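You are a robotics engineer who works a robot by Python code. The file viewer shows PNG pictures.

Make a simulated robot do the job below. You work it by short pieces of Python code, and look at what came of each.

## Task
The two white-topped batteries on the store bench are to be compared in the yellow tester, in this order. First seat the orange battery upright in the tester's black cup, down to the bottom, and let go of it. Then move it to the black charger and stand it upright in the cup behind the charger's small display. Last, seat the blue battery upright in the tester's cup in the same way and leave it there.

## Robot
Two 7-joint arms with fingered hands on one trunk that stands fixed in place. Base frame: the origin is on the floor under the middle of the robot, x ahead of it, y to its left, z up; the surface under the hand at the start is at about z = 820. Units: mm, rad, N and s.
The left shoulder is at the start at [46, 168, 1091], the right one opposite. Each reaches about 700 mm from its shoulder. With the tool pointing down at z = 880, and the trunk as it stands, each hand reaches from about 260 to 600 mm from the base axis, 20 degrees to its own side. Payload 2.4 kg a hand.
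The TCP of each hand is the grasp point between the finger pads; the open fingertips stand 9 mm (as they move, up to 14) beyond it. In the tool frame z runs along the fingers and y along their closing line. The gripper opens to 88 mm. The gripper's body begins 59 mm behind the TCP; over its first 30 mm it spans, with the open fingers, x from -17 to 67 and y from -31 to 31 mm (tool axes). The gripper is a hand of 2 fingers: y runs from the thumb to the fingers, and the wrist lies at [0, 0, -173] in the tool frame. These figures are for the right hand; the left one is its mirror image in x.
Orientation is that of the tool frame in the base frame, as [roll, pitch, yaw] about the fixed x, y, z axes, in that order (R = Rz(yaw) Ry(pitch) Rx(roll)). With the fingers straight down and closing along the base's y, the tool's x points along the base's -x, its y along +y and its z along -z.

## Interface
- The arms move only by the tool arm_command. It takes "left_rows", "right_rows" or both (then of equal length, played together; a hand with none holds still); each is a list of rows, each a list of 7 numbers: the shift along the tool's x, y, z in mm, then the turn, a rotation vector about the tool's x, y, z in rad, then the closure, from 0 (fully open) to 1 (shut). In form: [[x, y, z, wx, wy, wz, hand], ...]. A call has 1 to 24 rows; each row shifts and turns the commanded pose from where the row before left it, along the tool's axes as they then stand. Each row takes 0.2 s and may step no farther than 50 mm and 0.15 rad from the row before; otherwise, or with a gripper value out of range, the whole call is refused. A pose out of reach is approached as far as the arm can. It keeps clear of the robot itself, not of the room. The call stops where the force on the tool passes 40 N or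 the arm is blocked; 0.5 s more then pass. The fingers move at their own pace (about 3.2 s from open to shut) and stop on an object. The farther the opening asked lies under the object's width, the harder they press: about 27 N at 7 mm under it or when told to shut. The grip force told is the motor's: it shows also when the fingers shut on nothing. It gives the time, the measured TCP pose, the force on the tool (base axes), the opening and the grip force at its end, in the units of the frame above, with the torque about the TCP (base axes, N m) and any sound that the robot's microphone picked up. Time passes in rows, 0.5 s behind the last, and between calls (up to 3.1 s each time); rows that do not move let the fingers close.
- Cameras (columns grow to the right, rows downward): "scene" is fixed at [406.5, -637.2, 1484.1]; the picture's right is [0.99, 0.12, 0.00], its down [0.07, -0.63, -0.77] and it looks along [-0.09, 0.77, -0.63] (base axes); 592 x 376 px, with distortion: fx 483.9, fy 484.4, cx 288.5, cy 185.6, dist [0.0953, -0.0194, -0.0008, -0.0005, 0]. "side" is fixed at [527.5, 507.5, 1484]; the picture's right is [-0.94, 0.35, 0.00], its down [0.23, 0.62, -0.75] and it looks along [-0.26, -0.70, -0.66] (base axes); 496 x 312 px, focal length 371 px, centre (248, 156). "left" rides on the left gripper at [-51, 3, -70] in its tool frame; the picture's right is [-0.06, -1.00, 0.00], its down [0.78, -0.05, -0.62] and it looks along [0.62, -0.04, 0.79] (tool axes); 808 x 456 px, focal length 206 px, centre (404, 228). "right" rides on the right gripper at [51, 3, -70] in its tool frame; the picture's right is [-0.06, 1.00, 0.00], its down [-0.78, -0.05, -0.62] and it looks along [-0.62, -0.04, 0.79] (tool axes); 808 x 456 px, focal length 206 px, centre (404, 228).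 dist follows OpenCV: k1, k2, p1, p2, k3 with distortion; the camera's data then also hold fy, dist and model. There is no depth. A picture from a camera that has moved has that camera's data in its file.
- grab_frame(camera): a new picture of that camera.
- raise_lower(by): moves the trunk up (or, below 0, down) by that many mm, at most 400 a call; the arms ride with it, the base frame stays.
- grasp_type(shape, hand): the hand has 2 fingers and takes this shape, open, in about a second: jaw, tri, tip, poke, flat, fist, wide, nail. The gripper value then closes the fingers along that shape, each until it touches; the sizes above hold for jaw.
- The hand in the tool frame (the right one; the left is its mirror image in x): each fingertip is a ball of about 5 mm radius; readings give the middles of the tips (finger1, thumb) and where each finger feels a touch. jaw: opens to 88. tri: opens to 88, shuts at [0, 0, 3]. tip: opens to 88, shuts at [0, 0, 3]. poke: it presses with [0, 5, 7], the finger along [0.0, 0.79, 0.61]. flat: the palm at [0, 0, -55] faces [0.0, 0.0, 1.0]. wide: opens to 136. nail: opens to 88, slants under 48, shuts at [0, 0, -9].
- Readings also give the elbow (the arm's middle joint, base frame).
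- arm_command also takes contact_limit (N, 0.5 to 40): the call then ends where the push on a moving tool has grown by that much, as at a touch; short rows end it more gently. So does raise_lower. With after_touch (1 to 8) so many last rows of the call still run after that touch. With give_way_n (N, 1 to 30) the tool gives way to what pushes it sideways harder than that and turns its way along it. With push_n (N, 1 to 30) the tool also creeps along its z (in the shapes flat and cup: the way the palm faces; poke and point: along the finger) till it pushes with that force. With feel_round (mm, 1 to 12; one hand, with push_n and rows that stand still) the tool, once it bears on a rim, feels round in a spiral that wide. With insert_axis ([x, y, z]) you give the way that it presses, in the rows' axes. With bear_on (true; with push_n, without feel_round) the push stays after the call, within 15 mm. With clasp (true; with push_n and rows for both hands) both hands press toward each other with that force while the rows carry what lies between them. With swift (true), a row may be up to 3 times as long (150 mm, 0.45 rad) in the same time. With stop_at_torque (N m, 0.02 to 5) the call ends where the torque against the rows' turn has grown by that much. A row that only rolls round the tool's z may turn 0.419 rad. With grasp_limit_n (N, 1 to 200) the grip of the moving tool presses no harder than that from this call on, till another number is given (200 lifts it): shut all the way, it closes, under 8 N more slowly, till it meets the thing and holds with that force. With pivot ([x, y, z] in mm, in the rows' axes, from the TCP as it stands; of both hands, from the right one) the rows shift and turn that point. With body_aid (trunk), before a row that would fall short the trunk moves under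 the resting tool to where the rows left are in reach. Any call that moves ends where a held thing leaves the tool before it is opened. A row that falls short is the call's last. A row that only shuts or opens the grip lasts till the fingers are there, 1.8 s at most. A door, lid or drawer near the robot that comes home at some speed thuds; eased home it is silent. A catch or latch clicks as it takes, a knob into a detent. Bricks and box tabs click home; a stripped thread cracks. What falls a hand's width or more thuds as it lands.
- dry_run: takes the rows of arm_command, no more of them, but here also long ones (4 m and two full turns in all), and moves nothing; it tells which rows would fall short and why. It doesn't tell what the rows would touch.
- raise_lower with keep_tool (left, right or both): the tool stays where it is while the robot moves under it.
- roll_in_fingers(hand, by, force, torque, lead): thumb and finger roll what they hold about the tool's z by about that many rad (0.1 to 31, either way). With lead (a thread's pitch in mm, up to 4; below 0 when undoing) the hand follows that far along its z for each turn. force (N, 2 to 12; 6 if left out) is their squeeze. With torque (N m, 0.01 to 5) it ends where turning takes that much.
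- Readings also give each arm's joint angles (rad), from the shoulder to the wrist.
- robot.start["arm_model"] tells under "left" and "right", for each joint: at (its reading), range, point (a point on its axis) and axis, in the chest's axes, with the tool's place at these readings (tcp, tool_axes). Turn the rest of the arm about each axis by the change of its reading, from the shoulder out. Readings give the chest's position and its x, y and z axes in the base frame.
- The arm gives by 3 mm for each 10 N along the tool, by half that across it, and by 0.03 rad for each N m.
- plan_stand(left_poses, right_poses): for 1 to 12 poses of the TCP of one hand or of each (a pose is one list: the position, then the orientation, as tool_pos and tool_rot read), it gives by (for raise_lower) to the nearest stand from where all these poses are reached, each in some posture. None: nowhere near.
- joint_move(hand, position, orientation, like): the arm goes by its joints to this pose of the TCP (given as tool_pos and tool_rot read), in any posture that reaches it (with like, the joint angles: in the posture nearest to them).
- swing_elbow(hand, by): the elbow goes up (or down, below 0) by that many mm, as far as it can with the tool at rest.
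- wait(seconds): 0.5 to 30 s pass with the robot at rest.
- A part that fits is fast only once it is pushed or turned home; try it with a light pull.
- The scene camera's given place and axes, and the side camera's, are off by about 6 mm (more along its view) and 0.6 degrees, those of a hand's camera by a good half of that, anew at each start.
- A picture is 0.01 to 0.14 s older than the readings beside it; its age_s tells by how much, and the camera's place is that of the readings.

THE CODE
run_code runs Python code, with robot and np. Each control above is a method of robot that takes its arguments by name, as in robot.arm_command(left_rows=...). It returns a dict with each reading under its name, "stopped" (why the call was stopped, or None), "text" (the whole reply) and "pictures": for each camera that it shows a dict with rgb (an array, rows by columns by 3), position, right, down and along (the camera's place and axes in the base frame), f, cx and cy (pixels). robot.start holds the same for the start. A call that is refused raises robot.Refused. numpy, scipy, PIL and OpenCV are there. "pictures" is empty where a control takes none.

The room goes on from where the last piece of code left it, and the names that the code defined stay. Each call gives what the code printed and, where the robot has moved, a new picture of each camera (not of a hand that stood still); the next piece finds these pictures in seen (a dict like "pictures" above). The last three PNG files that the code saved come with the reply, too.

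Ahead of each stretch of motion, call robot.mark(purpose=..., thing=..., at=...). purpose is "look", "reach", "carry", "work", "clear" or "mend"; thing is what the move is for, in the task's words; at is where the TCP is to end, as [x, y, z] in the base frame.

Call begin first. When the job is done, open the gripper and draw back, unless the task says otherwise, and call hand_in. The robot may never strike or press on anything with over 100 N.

Request:
begin()

```text
The code runs in /workdir/runs/start0.
t: 0.0
left_tool_pos: [365.6, 146.2, 1122.2]
left_tool_rot: [-3.141, -0.002, 3.141]
left_force: [-0.2, -0.4, 1.0]
left_torque: [0.01, -0.02, 0.03]
left_grip_width: 88.0
left_grip_force: 0.0
left_shape: jaw
left_fingertips: [[-0.7, 48.5, 2.8], [0.3, -49.7, 3.4]]
left_joint angles: [2.072, 0.757, -1.326, 1.74, -1.166, 2.011, -0.459]
left_elbow: [241.4, 333.1, 1182.8]
right_tool_pos: [418.0, -252.9, 1114.2]
right_tool_rot: [3.141, -0.002, -3.141]
right_force: [0.2, 0.6, 0.6]
right_torque: [0.04, -0.03, 0.0]
right_grip_width: 88.1
right_grip_force: 0.1
right_shape: jaw
right_fingertips: [[-0.7, 49.6, 4.2], [0.0, -49.9, 3.0]]
right_joint angles: [2.121, 0.89, -1.501, 1.45, 1.817, -2.012, -0.946]
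right_elbow: [215.6, -360.0, 1175.0]
trunk travel left (down, up): [-321.0, 529.0]
chest position: [29.7, 0.0, 1093.3]
chest axes: [[0.9944, 0.0, -0.1057], [0.0, 1.0, 0.0003], [0.1057, -0.0003, 0.9944]]
at 0 s; pictures: scene, right, left, side
```

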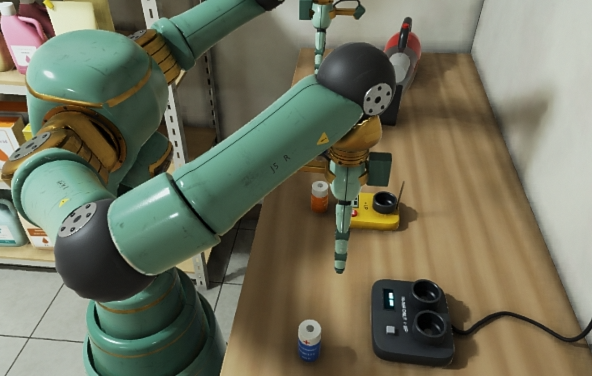

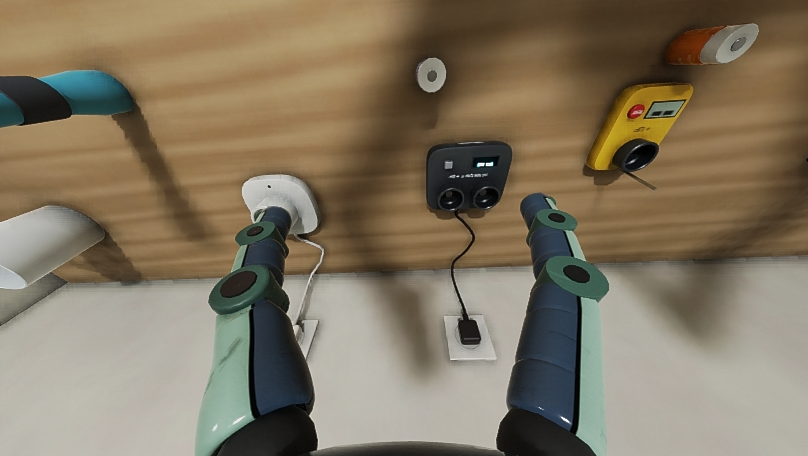

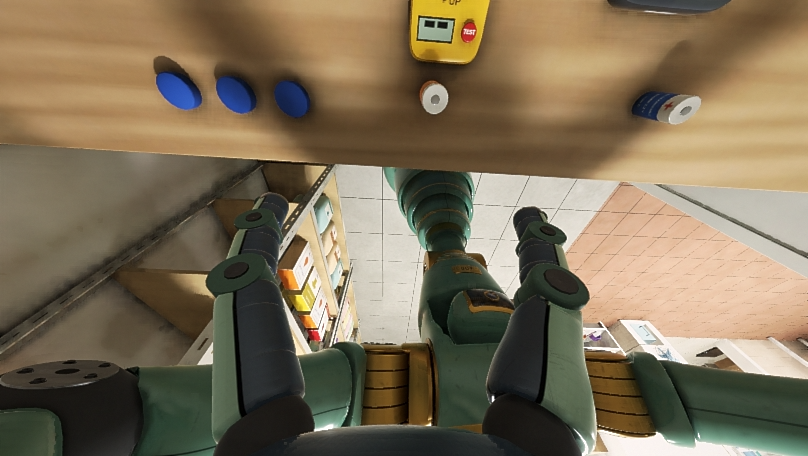

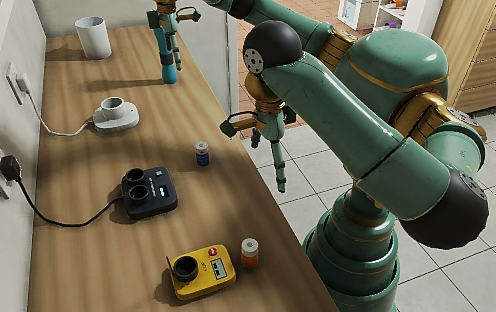

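```python
import cv2, json
from PIL import Image
S=robot.start
print(S.keys())
P=S['pictures']
for k,v in P.items():
    print(k,{a:(b if a!='rgb' else b.shape) for a,b in v.items()})
print(S['arm_model'])
def crop(p,box,s,name):
    im=Image.fromarray(np.asarray(p['rgb']).astype(np.uint8)).crop(box)
    im=im.resize((im.width*s,im.height*s),Image.BICUBIC); im.save(name)
crop(P['scene'],(280,160,480,376),5,'a.png')
crop(P['side'],(100,125,280,312),5,'b.png')
crop(P['right'],(400,10,780,230),3,'c.png')
```

```text
dict_keys(['stopped', 'text', 't', 'left_tool_pos', 'left_tool_rot', 'left_force', 'left_torque', 'left_grip_width', 'left_grip_force', 'left_shape', 'left_fingertips', 'left_joint angles', 'left_elbow', 'right_tool_pos', 'right_tool_rot', 'right_force', 'right_torque', 'right_grip_width', 'right_grip_force', 'right_shape', 'right_fingertips', 'right_joint angles', 'right_elbow', 'trunk travel left (down, up)', 'chest position', 'chest axes', 'pictures', 'arm_model'])
scene {'position': array([ 406.5, -637.2, 1484.1]), 'right': array([0.9931, 0.1177, 0.    ]), 'down': array([ 0.0747, -0.6305, -0.7726]), 'along': array([-0.0909,  0.7672, -0.6349]), 'f': 483.9, 'cx': 288.5, 'cy': 185.6, 'fy': 484.4, 'dist': array([ 0.0953, -0.0194, -0.0008, -0.0005,  0.    ]), 'model': 'radial', 'age_s': 0.032, 'rgb': (376, 592, 3)}
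right {'position': array([ 366.3, -248.4, 1184.8]), 'right': array([ 6.050e-02,  9.982e-01, -1.000e-04]), 'down': array([ 0.7849, -0.0475,  0.6178]), 'along': array([ 0.6167, -0.0375, -0.7864]), 'f': 206.1, 'cx': 404.0, 'cy': 228.0, 'age_s': 0.033, 'rgb': (456, 808, 3)}
left {'position': array([ 416.5,  149.8, 1191.5]), 'right': array([ 0.0629, -0.9981,  0.001 ]), 'down': array([-0.7829, -0.0488,  0.6202]), 'along': array([-0.6189, -0.0398, -0.7844]), 'f': 206.1, 'cx': 404.0, 'cy': 228.0, 'age_s': 0.018, 'rgb': (456, 808, 3)}
side {'position': array([ 527.5,  507.5, 1484. ]), 'right': array([-0.9363,  0.3513,  0.    ]), 'down': array([ 0.2326,  0.6199, -0.7494]), 'along': array([-0.2633, -0.7017, -0.6621]), 'f': 371.3, 'cx': 248.0, 'cy': 156.0, 'age_s': 0.048, 'rgb': (312, 496, 3)}
{'left': {'at': [2.07101, 0.75677, -1.32662, 1.74079, -1.16501, 2.01027, -0.45815], 'range': [[-1.15192, 2.96706], [-0.40143, 2.56563], [-2.56563, 2.56563], [0.03491, 2.51327], [-2.86234, 2.86234], [-2.00713, 2.00713], [-3.00197, 3.00197]], 'point': [[15.9, 104.1, 0.1], [15.9, 168.2, 0.0], [67.6, 223.9, 28.5], [200.9, 334.5, 109.6], [248.4, 285.0, 158.8], [308.2, 147.3, 238.0], [314.2, 147.2, 183.3]], 'axis': [[0.0, -1.0, 0.0003], [-0.4828, 0.0003, 0.8757], [-0.6367, -0.6866, -0.3508], [0.6139, -0.1761, -0.7695], [-0.3522, 0.8113, -0.4666], [0.8914, 0.4427, 0.0969], [-0.1082, 0.0003, 0.9941]], 'slides': [False, False, False, False, False, False, False], 'tcp': [327.0, 147.2, 65.9], 'tool_axes': [[-0.9941, -0.0004, -0.1082], [-0.0004, 1.0, -0.0003], [0.1082, -0.0003, -0.9941]]}, 'right': {'at': [2.12092, 0.89029, -1.50081, 1.45019, 1.81706, -2.01219, -0.94597], 'range': [[-1.15192, 2.96706], [-0.40143, 2.56563], [-2.56563, 2.56563], [0.03491, 2.51327], [-2.86234, 2.86234], [-2.00713, 2.00713],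 [-3.00197, 3.00197]], 'point': [[15.9, -103.4, 0.1], [15.9, -167.5, 0.1], [59.3, -230.5, 27.0], [177.7, -360.4, 102.5], [244.8, -341.3, 150.2], [360.6, -251.4, 235.7], [366.6, -251.5, 181.0]], 'axis': [[0.0, -1.0, 0.0003], [0.5259, -0.0003, -0.8505], [0.5352, -0.7771, 0.3312], [-0.5709, -0.0438, 0.8199], [0.6825, 0.5297, 0.5035], [0.5817, -0.8108, 0.0645], [0.1084, -0.0013, -0.9941]], 'slides': [False, False, False, False, False, False, False], 'tcp': [379.4, -251.6, 63.6], 'tool_axes': [[-0.9941, -0.0005, -0.1084], [-0.0003, 1.0, -0.0013], [0.1084, -0.0013, -0.9941]]}}
at 0 s; pictures: a.png, b.png, c.png
```

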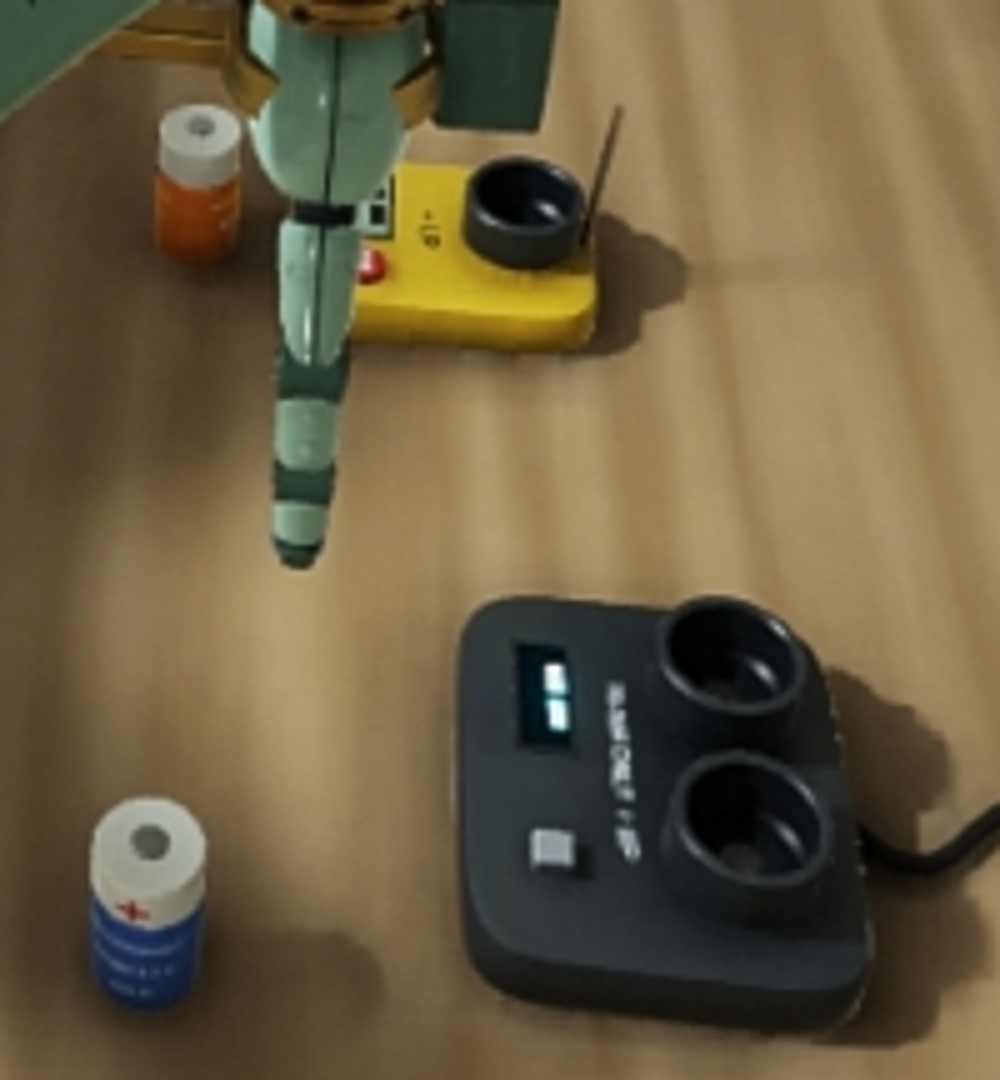

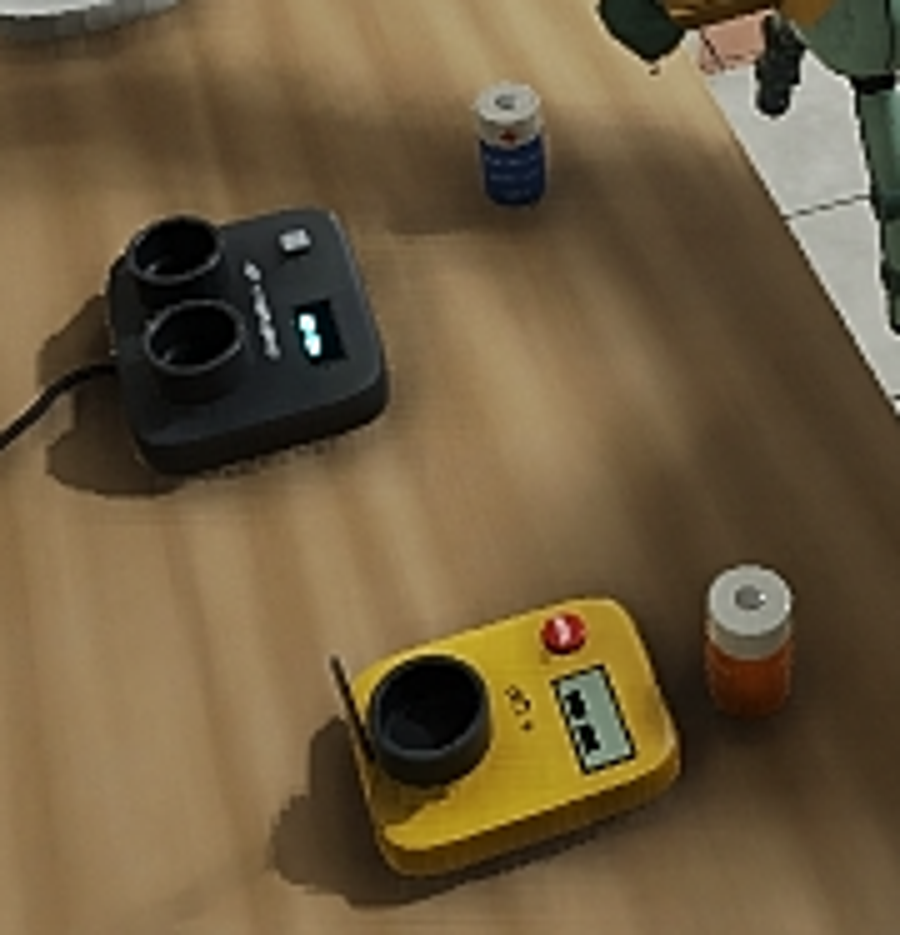

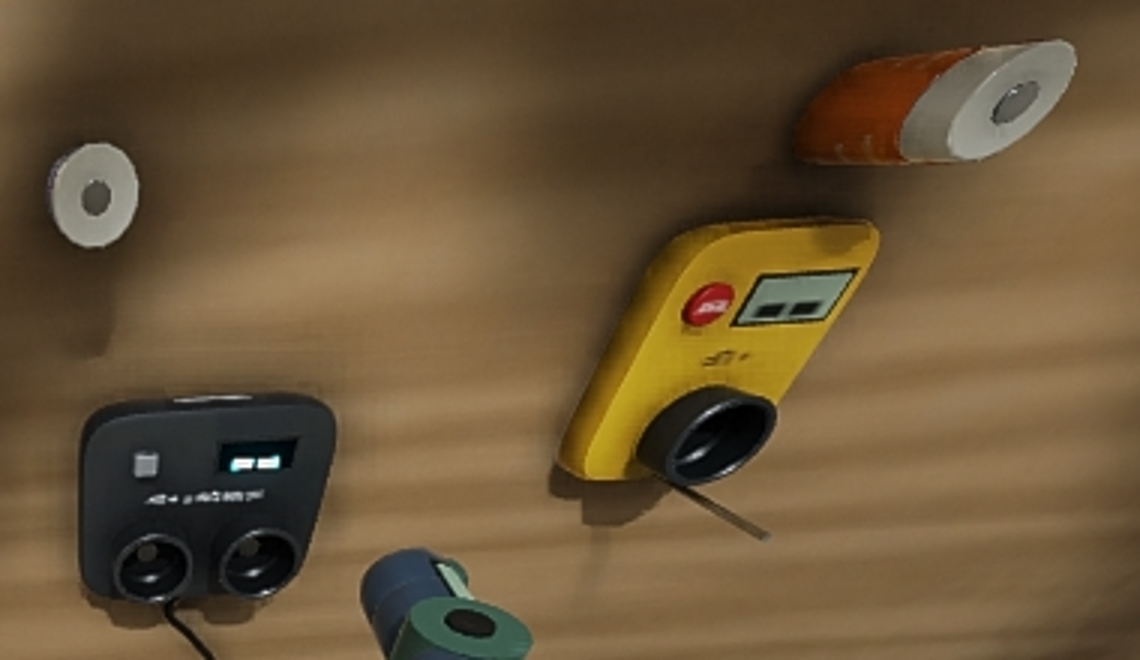

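```python
from scipy.spatial.transform import Rotation as Rot
from scipy.optimize import least_squares
def proj(p,X):
    X=np.atleast_2d(np.array(X,float))-p['position']
    x=X@p['right']/(X@p['along']); y=X@p['down']/(X@p['along'])
    if 'dist' in p:
        k1,k2,p1,p2,k3=p['dist']; r2=x*x+y*y; rad=1+k1*r2+k2*r2**2+k3*r2**3
        x,y=x*rad+2*p1*x*y+p2*(r2+2*x*x), y*rad+p1*(r2+2*y*y)+2*p2*x*y
    return np.stack([p['cx']+p['f']*x,p['cy']+p.get('fy',p['f'])*y],1)
def ray(p,uv):
    x=(uv[0]-p['cx'])/p['f']; y=(uv[1]-p['cy'])/p.get('fy',p['f'])
    if 'dist' in p:
        K=np.array([[p['f'],0,p['cx']],[0,p['fy'],p['cy']],[0,0,1]])
        x,y=cv2.undistortPoints(np.array([[uv]],float),K,np.array(p['dist']))[0,0]
    d=p['along']+x*p['right']+y*p['down']; return d/np.linalg.norm(d)
def onz(p,uv,z):
    d=ray(p,uv); return p['position']+d*(z-p['position'][2])/d[2]
def tri(obs):
    A=np.zeros((3,3));b=np.zeros(3)
    for p,uv in obs:
        d=ray(p,uv);M=np.eye(3)-np.outer(d,d);A+=M;b+=M@p['position']
    X=np.linalg.solve(A,b)
    return X,[np.round(proj(p,X)[0]-uv,1) for p,uv in obs]
from PIL import ImageDraw
def tile(items,name,size=500,cols=3,gamma=1.0):
    # items: (pic,(u,v),half,[polylines in px])
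    rows=(len(items)+cols-1)//cols
    out=Image.new('RGB',(size*min(cols,len(items)),size*rows))
    for i,it in enumerate(items):
        p,(u,v),h=it[:3]
        u=int(round(u));v=int(round(v))
        arr=np.asarray(p['rgb']).astype(float)
        arr=(255*(arr/255)**gamma).astype(np.uint8)
        im=Image.fromarray(arr).crop((u-h,v-h,u+h,v+h)).resize((size,size),Image.BICUBIC)
        s=size/(2*h); d=ImageDraw.Draw(im)
        st=5 if h<=25 else (10 if h<=60 else 20)
        for x in range(u-h,u+h):
            if x%st==0:
                X=(x-(u-h)+.5)*s; d.line([(X,0),(X,8)],fill=(0,255,0)); d.text((X-8,9),str(x),fill=(0,255,0))
        for y in range(v-h,v+h):
            if y%st==0:
                Y=(y-(v-h)+.5)*s; d.line([(0,Y),(8,Y)],fill=(0,255,0)); d.text((10,Y-5),str(y),fill=(0,255,0))
        if len(it)>3:
            for pl in it[3]:
                for a in pl:
                    X=(a[0]-(u-h)+.5)*s;Y=(a[1]-(v-h)+.5)*s
                    d.ellipse([X-1,Y-1,X+1,Y+1],fill=(255,0,255))
        out.paste(im,((i%cols)*size,(i//cols)*size))
    out.save(name)
tile([(P['scene'],(320,195),25),(P['side'],(250,253),25),(P['right'],(715,45),50),(P['left'],(434,97),25)],'a.png',cols=2)
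tile([(P['scene'],(310,340),25),(P['side'],(202,153),25),(P['right'],(431,75),25),(P['left'],(668,107),40)],'b.png',cols=2)
tile([(P['scene'],(386,201),25),(P['side'],(186,268),25),(P['right'],(637,160),35),(P['scene'],(428,308),35),(P['side'],(137,184),25),(P['right'],(470,197),35)],'c.png',cols=3,gamma=.6)
```

```text
at 0 s; pictures: a.png, b.png, c.png
```

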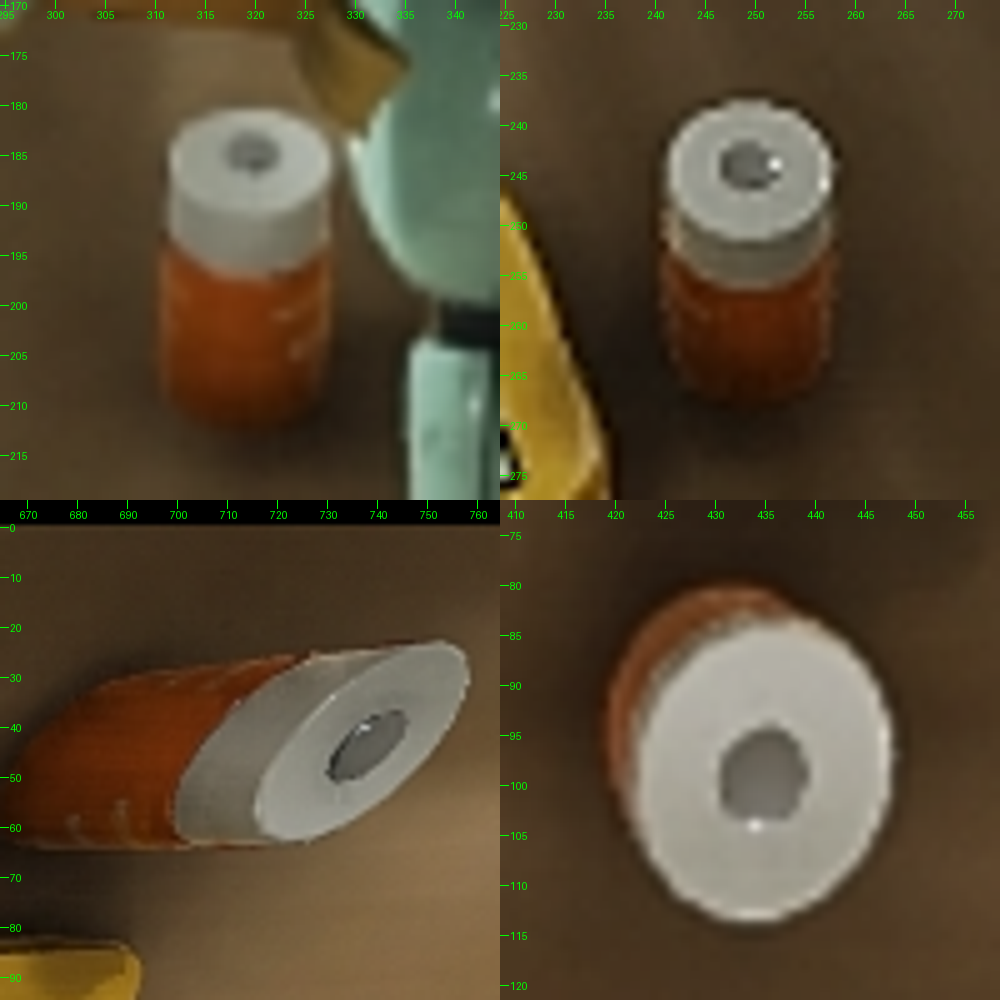

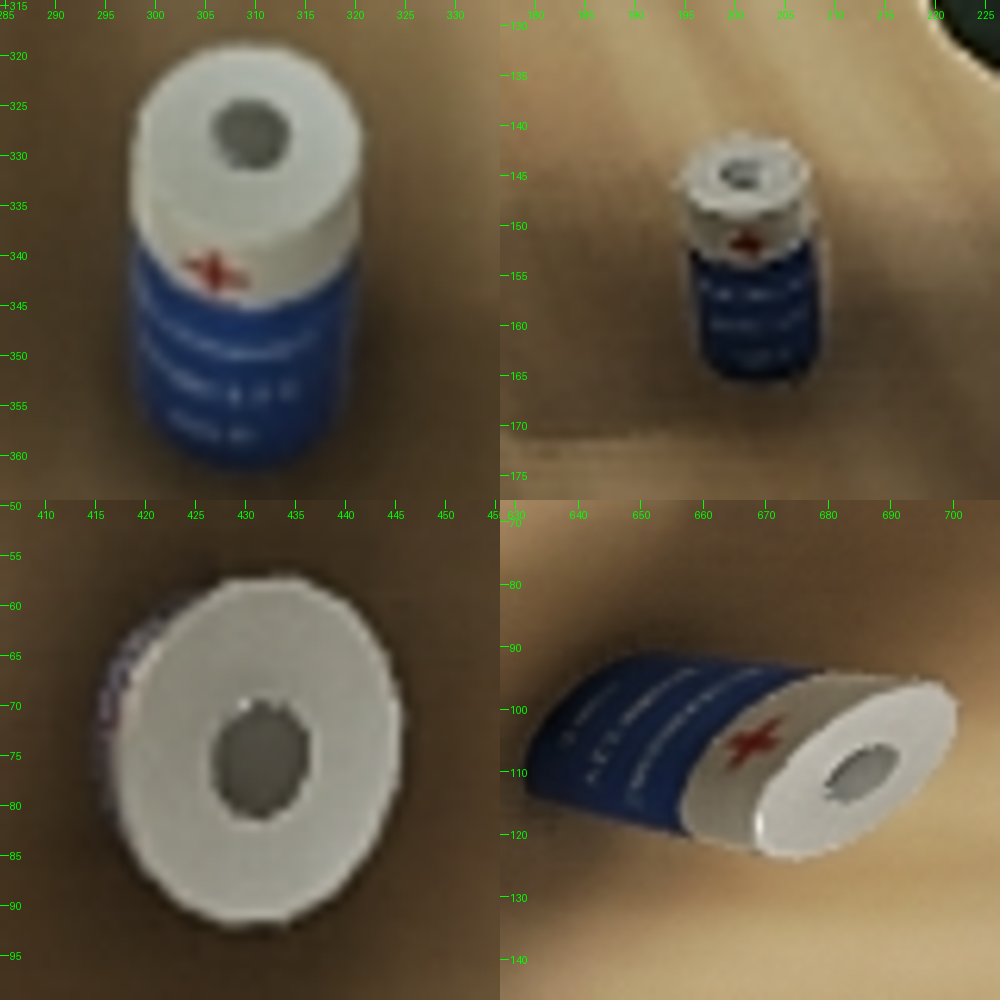

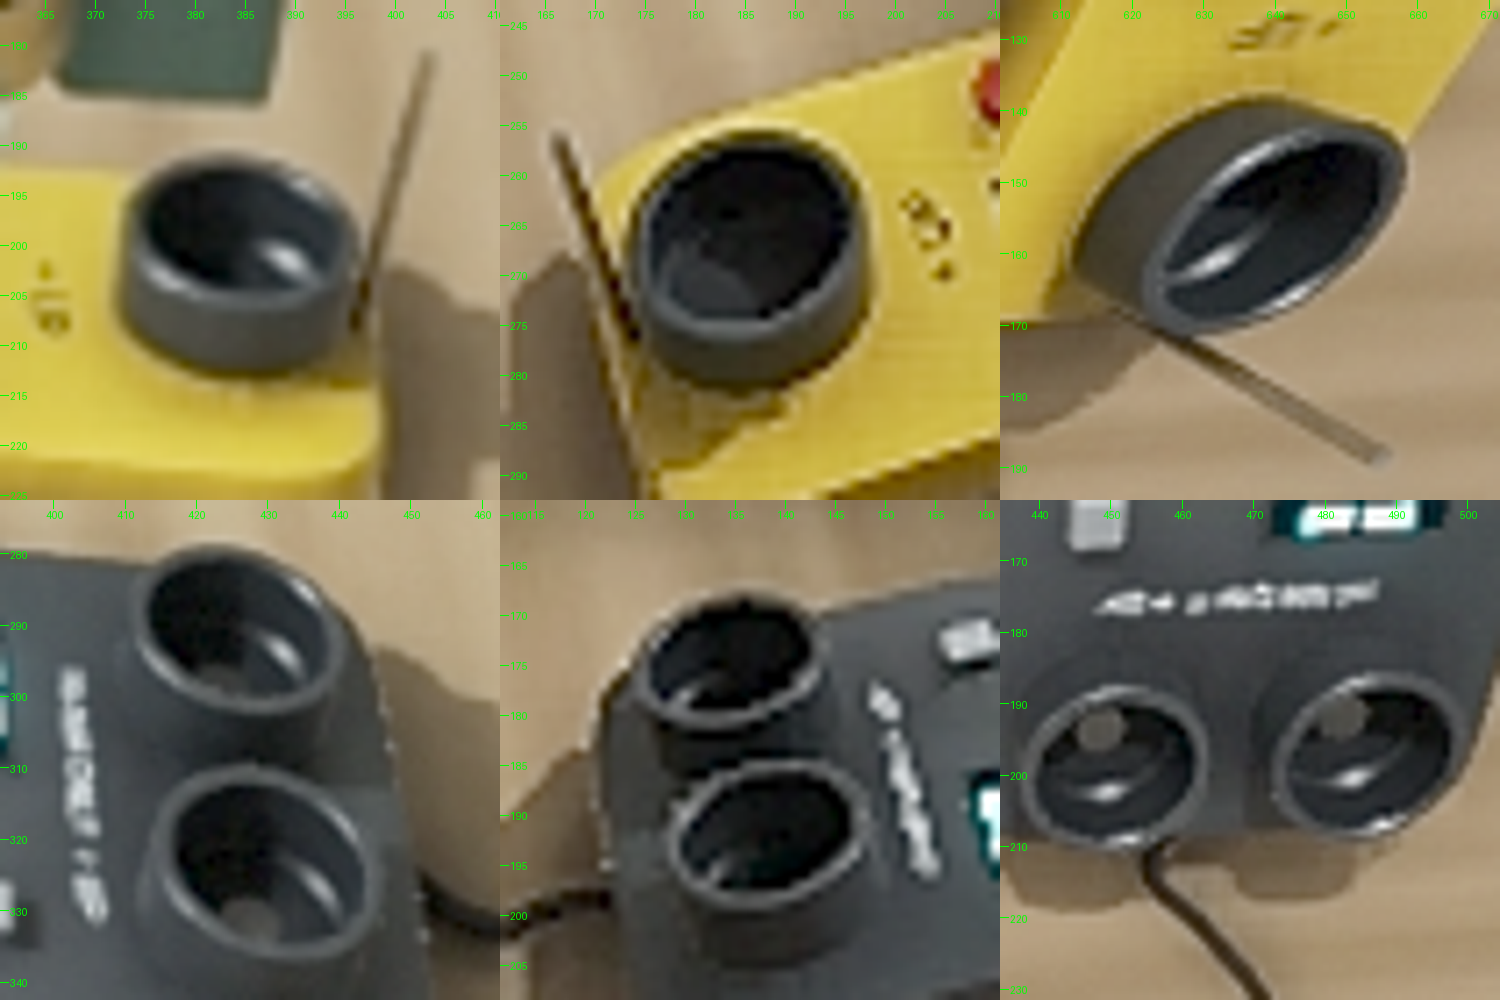

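```python
obs={
'or':{'scene':(319.7,184.8),'side':(249.3,244.0),'right':(738,43.7),'left':(434.8,99.0)},
'bl':{'scene':(309.6,327.9),'side':(200.9,144.8),'right':(431.5,75.4),'left':(685.3,110.1)},
'tc':{'scene':(384.6,198.3),'side':(185.4,265.7),'right':(640,156.5)},
'c1':{'scene':(426,290.6),'side':(138.3,191.8),'right':(486.3,197.3)},
'c2':{'scene':(429.8,323.2),'side':(134.4,174.5),'right':(450.7,199)},
'rod':{'scene':(403.3,181),'side':(166.2,256),'right':(655,188.5)},
'test':{'scene':(354,212.6),'side':(212.3,251),'right':(636.8,111),'left':(469.3,31.8)},
}
for k,o in obs.items():
    X,r=tri([(P[c],np.array(uv)+.5) for c,uv in o.items()]); print(k,X.round(1),r)
for k in ['or','bl','test']:
    X,r=tri([(P[c],np.array(obs[k][c])+.5) for c in ['left','right']]); print(k,X.round(1),r)
def adj(p,d):
    q=dict(p);R=Rot.from_rotvec(d[3:]).as_matrix()
    q['position']=p['position']+d[:3]
    for a in ['right','down','along']: q[a]=R@p[a]
    return q
cams=['scene','side','right','left'];keys=list(obs)
def res(x):
    r=[]
    for i,c in enumerate(cams):
        d=x[6*i:6*i+6];q=adj(P[c],d)
        s=1 if i<2 else .55
        r+=list(d[:3]/(4*s))+list(d[3:]/(0.007*s))
        for j,k in enumerate(keys):
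            if c in obs[k]: r+=list((proj(q,x[24+3*j:27+3*j])[0]-np.array(obs[k][c])-.5)/.4)
    return np.array(r)
x0=np.concatenate([np.zeros(24)]+[tri([(P[c],np.array(uv)+.5) for c,uv in obs[k].items()])[0] for k in keys])
sol=least_squares(res,x0,x_scale='jac');x=sol.x;print(sol.cost)
Q={c:adj(P[c],x[6*i:6*i+6]) for i,c in enumerate(cams)}
for i,c in enumerate(cams):print(c,x[6*i:6*i+6].round(4))
pts={k:x[24+3*j:27+3*j] for j,k in enumerate(keys)}
for k in pts:print(k,pts[k].round(1))
def circ(c,r,z=None,n=60):
    a=np.linspace(0,2*np.pi,n,endpoint=False)
    return np.stack([c[0]+r*np.cos(a),c[1]+r*np.sin(a),np.full(n,c[2] if z is None else z)],1)
def ov(c,k,L): return [proj(Q[c],circ(pts[k],r,pts[k][2]+dz))-.5 for r,dz in L]
L=[(16.5,-1.5),(16.5,-61.5)]
tile([(P['scene'],(320,195),25,ov('scene','or',L)),(P['side'],(250,253),25,ov('side','or',L)),(P['right'],(710,45),55,ov('right','or',L)),(P['left'],(434,97),25,ov('left','or',L))],'a.png',cols=2,gamma=.7)
tile([(P['scene'],(310,340),25,ov('scene','bl',L)),(P['side'],(202,153),25,ov('side','bl',L)),(P['right'],(431,75),25,ov('right','bl',L)),(P['left'],(668,107),40,ov('left','bl',L))],'b.png',cols=2,gamma=.7)
L=[(23,0),(19,0),(23,-22)]
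tile([(P['scene'],(386,201),25,ov('scene','tc',L)),(P['side'],(186,268),25,ov('side','tc',L)),(P['right'],(637,160),35,ov('right','tc',L)),(P['scene'],(428,308),35,ov('scene','c1',L)),(P['side'],(137,184),25,ov('side','c1',L)),(P['right'],(470,197),35,ov('right','c1',L))],'c.png',cols=3,gamma=.6)
```

```text
or [377.7 109.5 880.9] [array([-1.8, -3.2]), array([-1.6, -0.4]), array([-17.3,  10.3]), array([-2.6,  5.8])]
bl [ 385.5 -219.8  878.8] [array([-2.1, -2.7]), array([-1.4, -1.2]), array([-3.6,  8.4]), array([-11.2,   5.4])]
tc [503.2 104.  863.5] [array([-3.3, -3.3]), array([-1. ,  0.7]), array([-7.4,  2.4])]
c1 [ 560.3 -118.   864.1] [array([-3.6, -2.9]), array([-1.4,  1. ]), array([-3.1,  1. ])]
c2 [ 560.4 -179.2  863.2] [array([-3.2, -2.3]), array([-1.1,  0.8]), array([-2.2,  0.9])]
rod [532.7 103.1 910.4] [array([-3.1, -3.4]), array([-1.1,  0.6]), array([-7.8,  1.4])]
test [446.1  75.2 846.2] [array([-3. , -3.6]), array([-2.4, -0.5]), array([-10.5,   6.5]), array([-4.5,  7.2])]
or [377.4 108.8 889.5] [array([-1.4,  7.2]), array([-8.2,  9.6])]
bl [ 385.3 -217.2  887.8] [array([-6.1,  6.9]), array([-0.7,  8.5])]
test [443.9  74.7 857.2] [array([-2.4,  8.8]), array([-3.4,  6.3])]
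20.10823819606686
scene [5.7100e-02 3.0038e+00 1.6539e+00 7.5000e-03 6.1000e-03 2.6000e-03]
side [ 1.4192 -0.3541  2.9253 -0.0073 -0.0037 -0.0038]
right [ 5.2926e+00 -1.2161e+00 -1.5443e+00 -2.4000e-03 -5.6000e-03 -2.0000e-03]
left [-5.7392e+00  4.1470e-01  1.5920e-01  1.4000e-03  5.1000e-03 -3.8000e-03]
or [377.3 108.6 887.1]
bl [ 384.3 -218.5  886.5]
tc [503.5  99.9 871.7]
c1 [ 558.4 -120.7  875.7]
c2 [ 557.9 -180.8  875.8]
rod [532.7  98.9 917.9]
test [444.4  74.  853.3]
at 0 s; pictures: a.png, b.png, c.png
```

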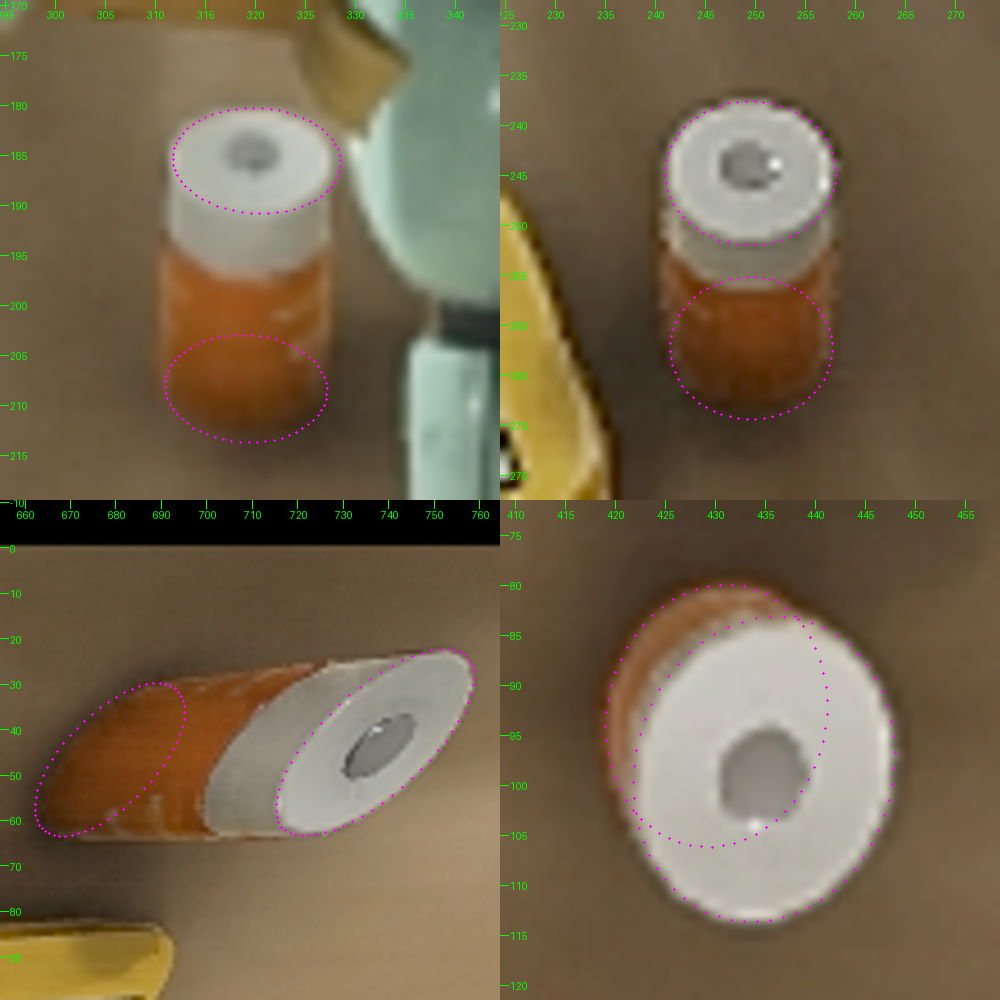

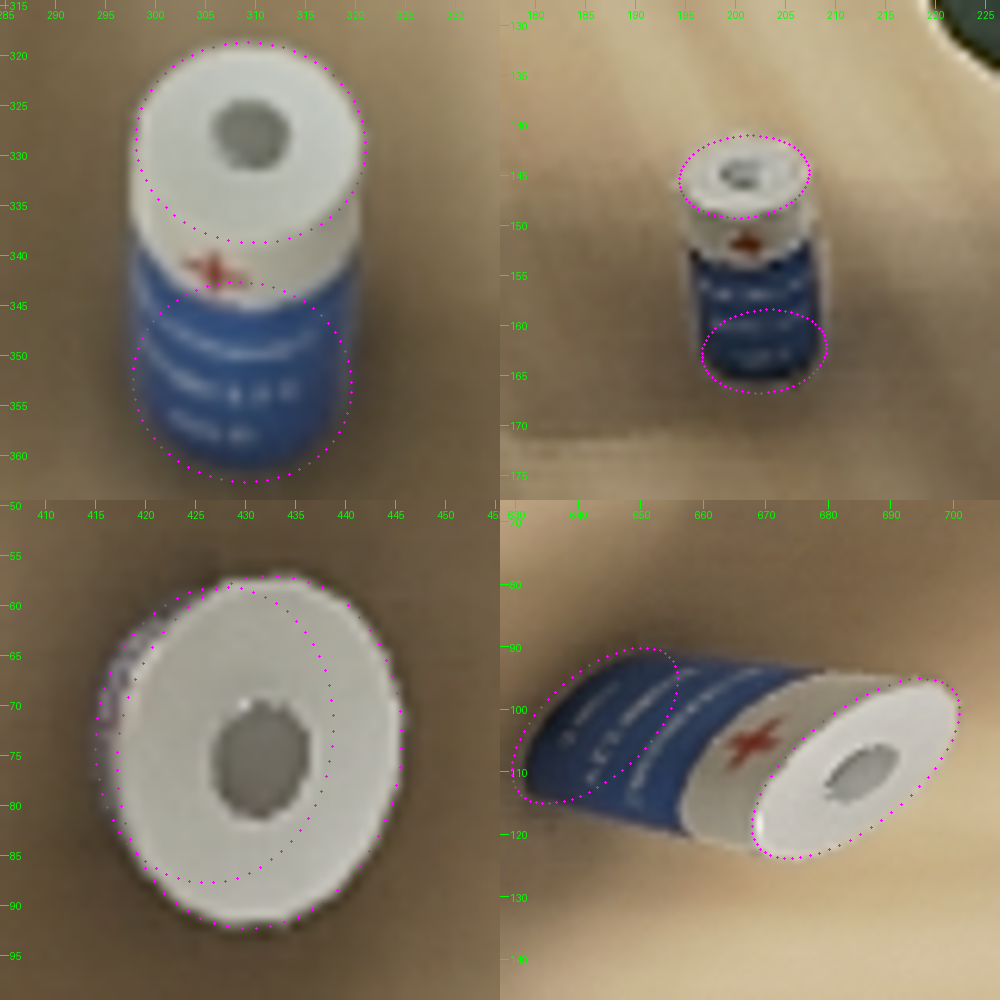

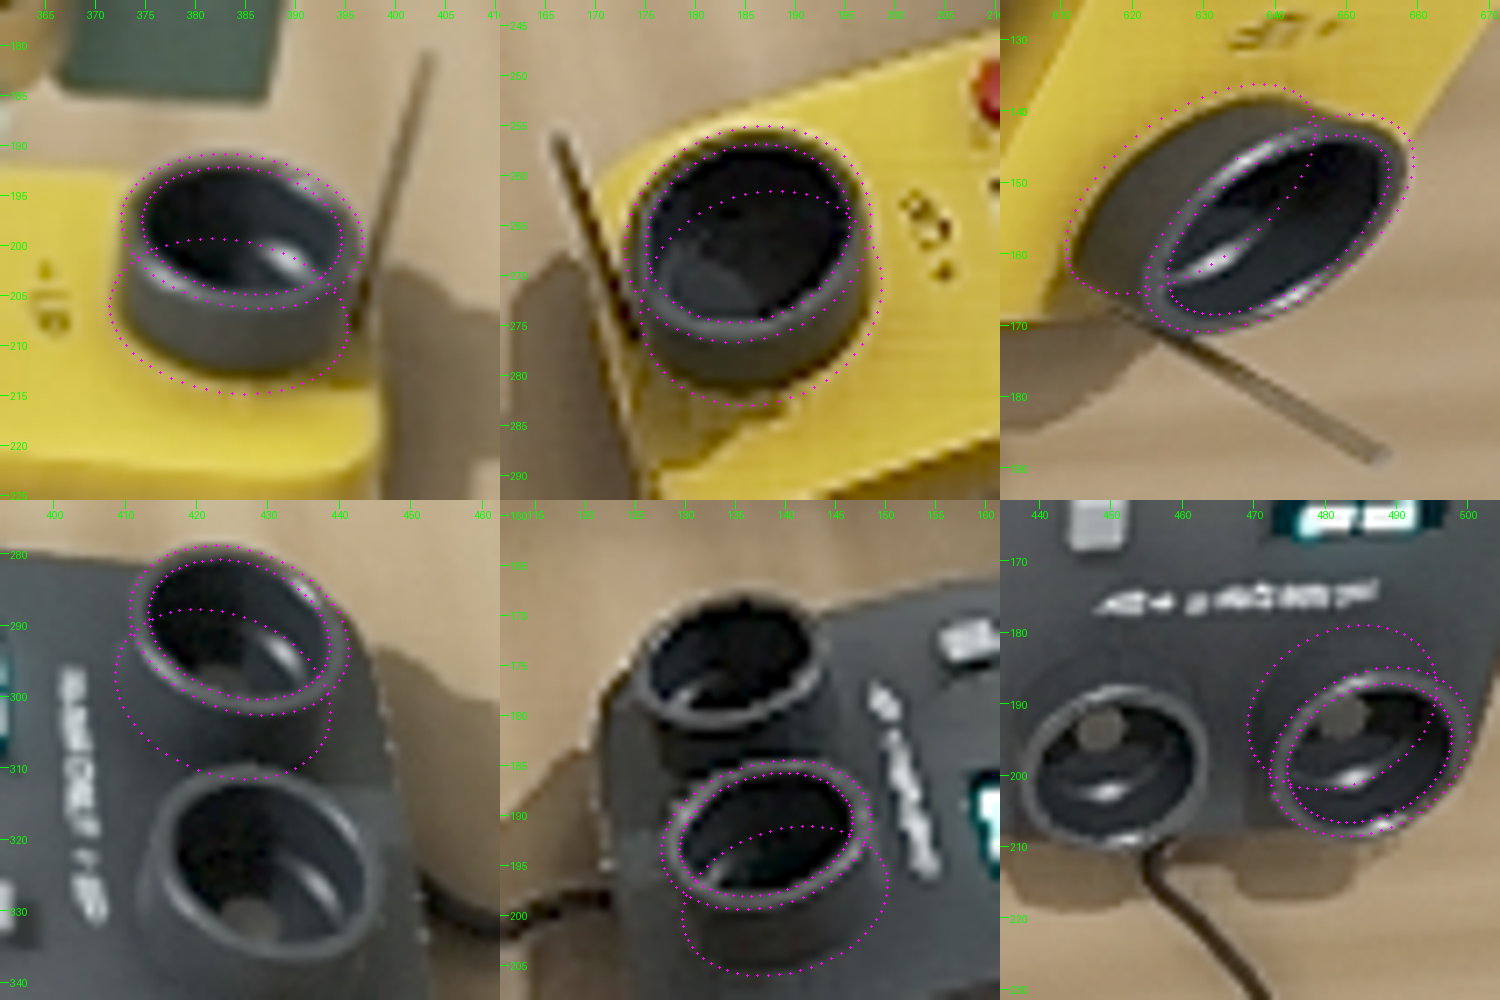

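```python
def pose(r,h): return np.array(r[h+'_tool_pos'],float),Rot.from_euler('xyz',r[h+'_tool_rot']).as_matrix()
def tips(r,h):
    p,R=pose(r,h); return np.array([p+R@np.array(t) for t in r[h+'_fingertips']])
def ball(p,X,r=5):
    d=X-p['position'];d/=np.linalg.norm(d);a=np.cross(d,[1,0.1,0]);a/=np.linalg.norm(a);b=np.cross(d,a)
    t=np.linspace(0,6.283,30)[:,None]
    return proj(p,X+r*(a*np.cos(t)+b*np.sin(t)))-.5
it=[]
for c,h in [('right','right'),('left','left'),('scene','right'),('side','left'),('side','right'),('scene','left')]:
    for X in tips(S,h):
        pp=P[c] if c in('left','right') else Q[c]
        it.append((P[c],proj(pp,X)[0],40 if c in('left','right') else 15,[ball(pp,X)]))
tile(it[:4],'a.png',cols=2,gamma=.7)
tile(it[4:],'b.png',cols=4,size=380,gamma=.7)
R0=np.diag([-1.,1,-1])
def Rt(yaw,tilt): return Rot.from_euler('z',yaw,degrees=True).as_matrix()@Rot.from_euler('y',-tilt,degrees=True).as_matrix()@R0
print(Rt(0,20))
def ps(p,R): return list(map(float,p))+list(map(float,Rot.from_matrix(R).as_euler('xyz')))
for t in [0,10,20]:
    print(t,robot.plan_stand(right_poses=[ps([503,100,895],Rt(30,t)),ps([503,100,960],Rt(30,t)),ps([558,-121,895],Rt(5,t)),ps([558,-121,960],Rt(5,t)),ps([384,-218,870],Rt(0,t))])['text'])
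print(robot.plan_stand(left_poses=[ps([503,100,895],R0),ps([503,100,960],R0),ps([377,109,870],R0)])['text'])
```

```text
[[-0.93969262  0.          0.34202014]
 [ 0.          1.          0.        ]
 [-0.34202014  0.         -0.93969262]]
0 by: None
10 by: None
20 by: -100.0
by: 0.0
at 0 s; pictures: scene, side, a.png, b.png
```

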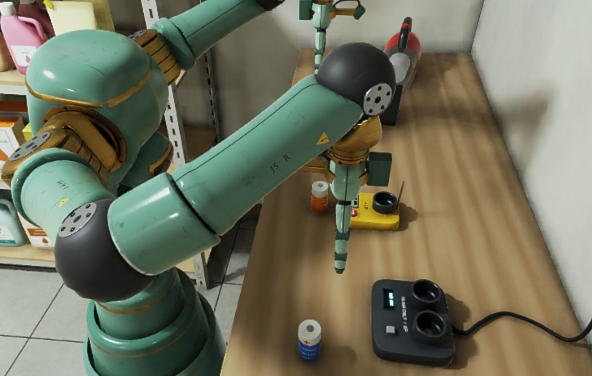

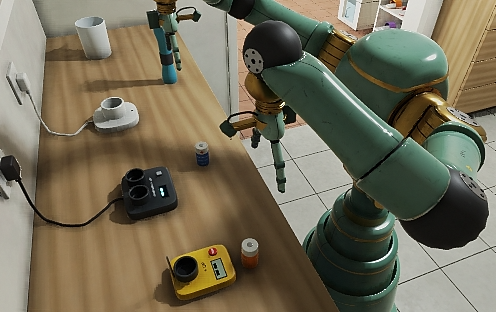

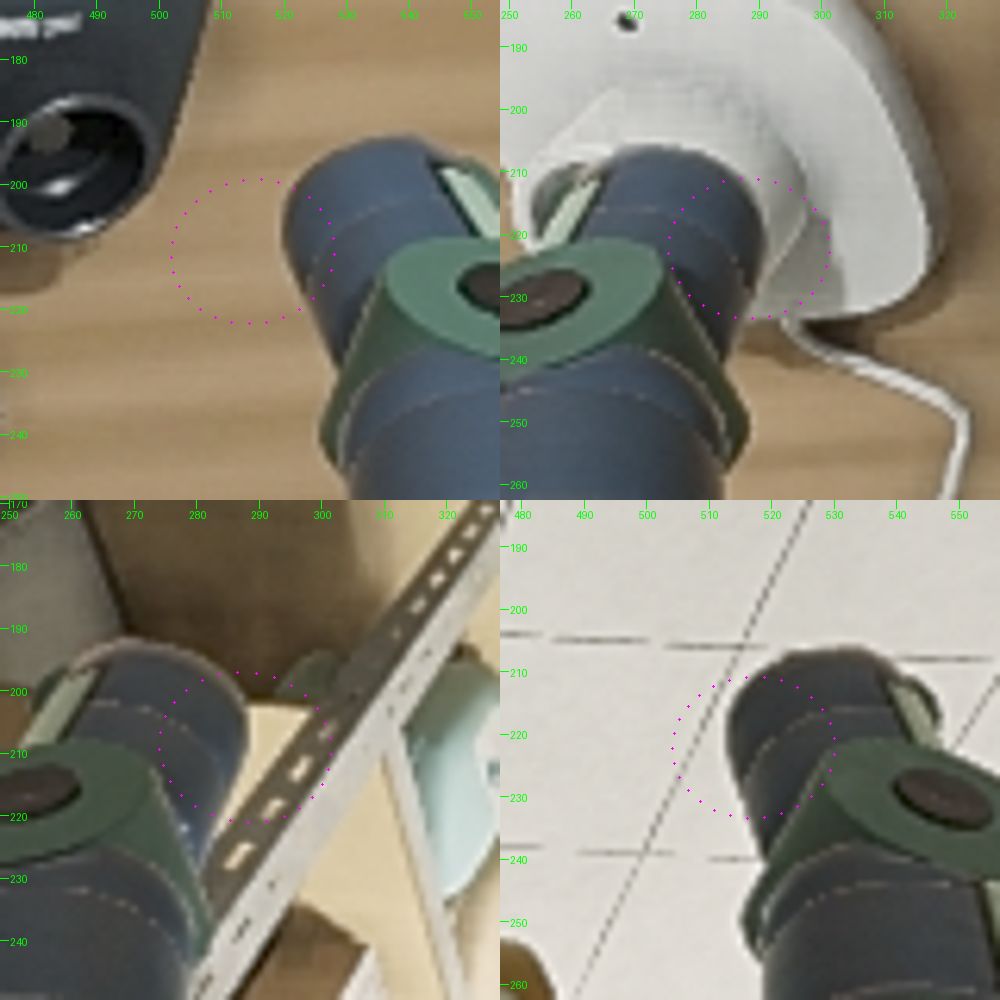

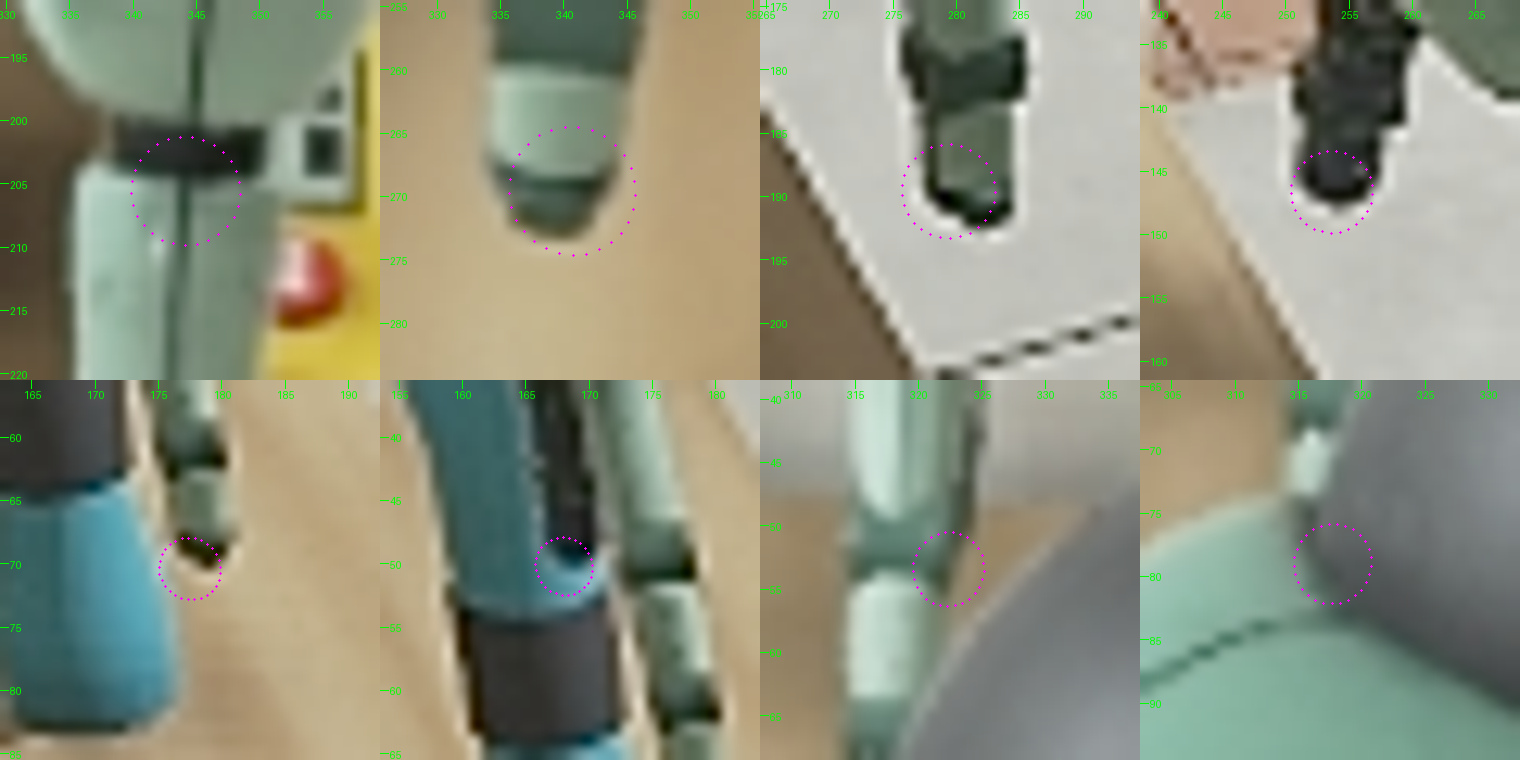

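```python
tipobs=[('right',tips(S,'right')[0],(534,205.5),3),('right',tips(S,'right')[1],(277,218.5),3),
('left',tips(S,'left')[0],(274,205),3),('left',tips(S,'left')[1],(527,219),3),
('scene',tips(S,'right')[1],(339.5,268),.8),('side',tips(S,'left')[0],(280.7,188.5),.8),('side',tips(S,'left')[1],(254,144.5),.8),
('side',tips(S,'right')[0],(178.2,68),.8),('side',tips(S,'right')[1],(168.4,48),.8)]
def prior(p,d,s):
    return [d[:3]@p['right']/(4*s),d[:3]@p['down']/(4*s),d[:3]@p['along']/(12*s)]+list(d[3:]/(0.007*s))
def res(x):
    r=[]
    for i,c in enumerate(cams):
        d=x[6*i:6*i+6];q=adj(P[c],d)
        r+=prior(P[c],d,1 if i<2 else .55)
        for j,k in enumerate(keys):
            if c in obs[k]: r+=list((proj(q,x[24+3*j:27+3*j])[0]-np.array(obs[k][c])-.5)/.4)
        for cc,X,uv,s in tipobs:
            if cc==c: r+=list((proj(q,X)[0]-np.array(uv)-.5)/s)
    return np.array(r)
sol=least_squares(res,x0,x_scale='jac');x=sol.x;print(sol.cost)
Q={c:adj(P[c],x[6*i:6*i+6]) for i,c in enumerate(cams)}
for i,c in enumerate(cams):print(c,x[6*i:6*i+6].round(4))
pts={k:x[24+3*j:27+3*j] for j,k in enumerate(keys)}
for k in pts:print(k,pts[k].round(1))
def rel(p0,Ra,p1,Rb,g): return list(map(float,Ra.T@(np.array(p1)-p0)))+list(map(float,Rot.from_matrix(Ra.T@Rb).as_rotvec()))+[float(g)]
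def dry(h,r,wps):
    p,R=pose(r,h);rows=[]
    for q,Rq in wps:
        rows.append(rel(p,R,q,Rq,0));p,R=np.array(q,float),Rq
    return robot.dry_run(**{h+'_rows':rows})['text']
for t in [20,30,40]:
    print(t,dry('right',S,[([503,100,960],Rt(30,t)),([503,100,890],Rt(30,t)),([503,100,950],Rt(30,t)),([558,-121,950],Rt(5,t)),([558,-121,890],Rt(5,t)),([540,-121,960],Rt(5,t)),([384,-218,940],Rt(10,t)),([384,-218,866],Rt(10,t)),([384,-218,940],Rt(10,t)),([503,100,950],Rt(30,t))]))
print(dry('left',S,[([377,109,940],R0),([377,109,866],R0),([377,109,940],R0),([503,100,940],R0),([503,100,888],R0)]))
```

```text
14.651093309977053
scene [ 1.8010e+00  6.4180e+00 -1.8174e+00  3.2000e-03  6.4000e-03  3.6000e-03]
side [ 9.8760e-01 -3.4956e+00 -1.4675e+00 -4.8000e-03 -4.0000e-03 -2.0000e-03]
right [ 7.3922e+00 -1.4642e+00 -7.9072e+00 -1.1000e-03 -4.3000e-03 -2.0000e-04]
left [-6.0273e+00 -9.1500e-01 -6.0895e+00  3.0000e-04  2.1000e-03 -2.0000e-03]
or [378.2 107.1 882.4]
bl [ 385.8 -218.4  882.1]
tc [504.   98.7 867. ]
c1 [ 559.1 -120.8  871.1]
c2 [ 558.7 -180.6  871.2]
rod [533.1  97.7 913.1]
test [445.2  72.7 848.8]
20 every row is in reach
right fingertips at the last pose, as now bent (base frame): [[479.0, 144.0, 946.0], [527.0, 59.0, 947.0]]
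30 every row is in reach
right fingertips at the last pose, as now bent (base frame): [[479.0, 144.0, 946.0], [528.0, 59.0, 947.0]]
40 every row is in reach
right fingertips at the last pose, as now bent (base frame): [[480.0, 144.0, 946.0], [528.0, 59.0, 947.0]]
every row is in reach
left fingertips at the last pose, as now bent (base frame): [[502.0, 150.0, 885.0], [503.0, 51.0, 885.0]]
at 0 s; pictures: scene, side
```

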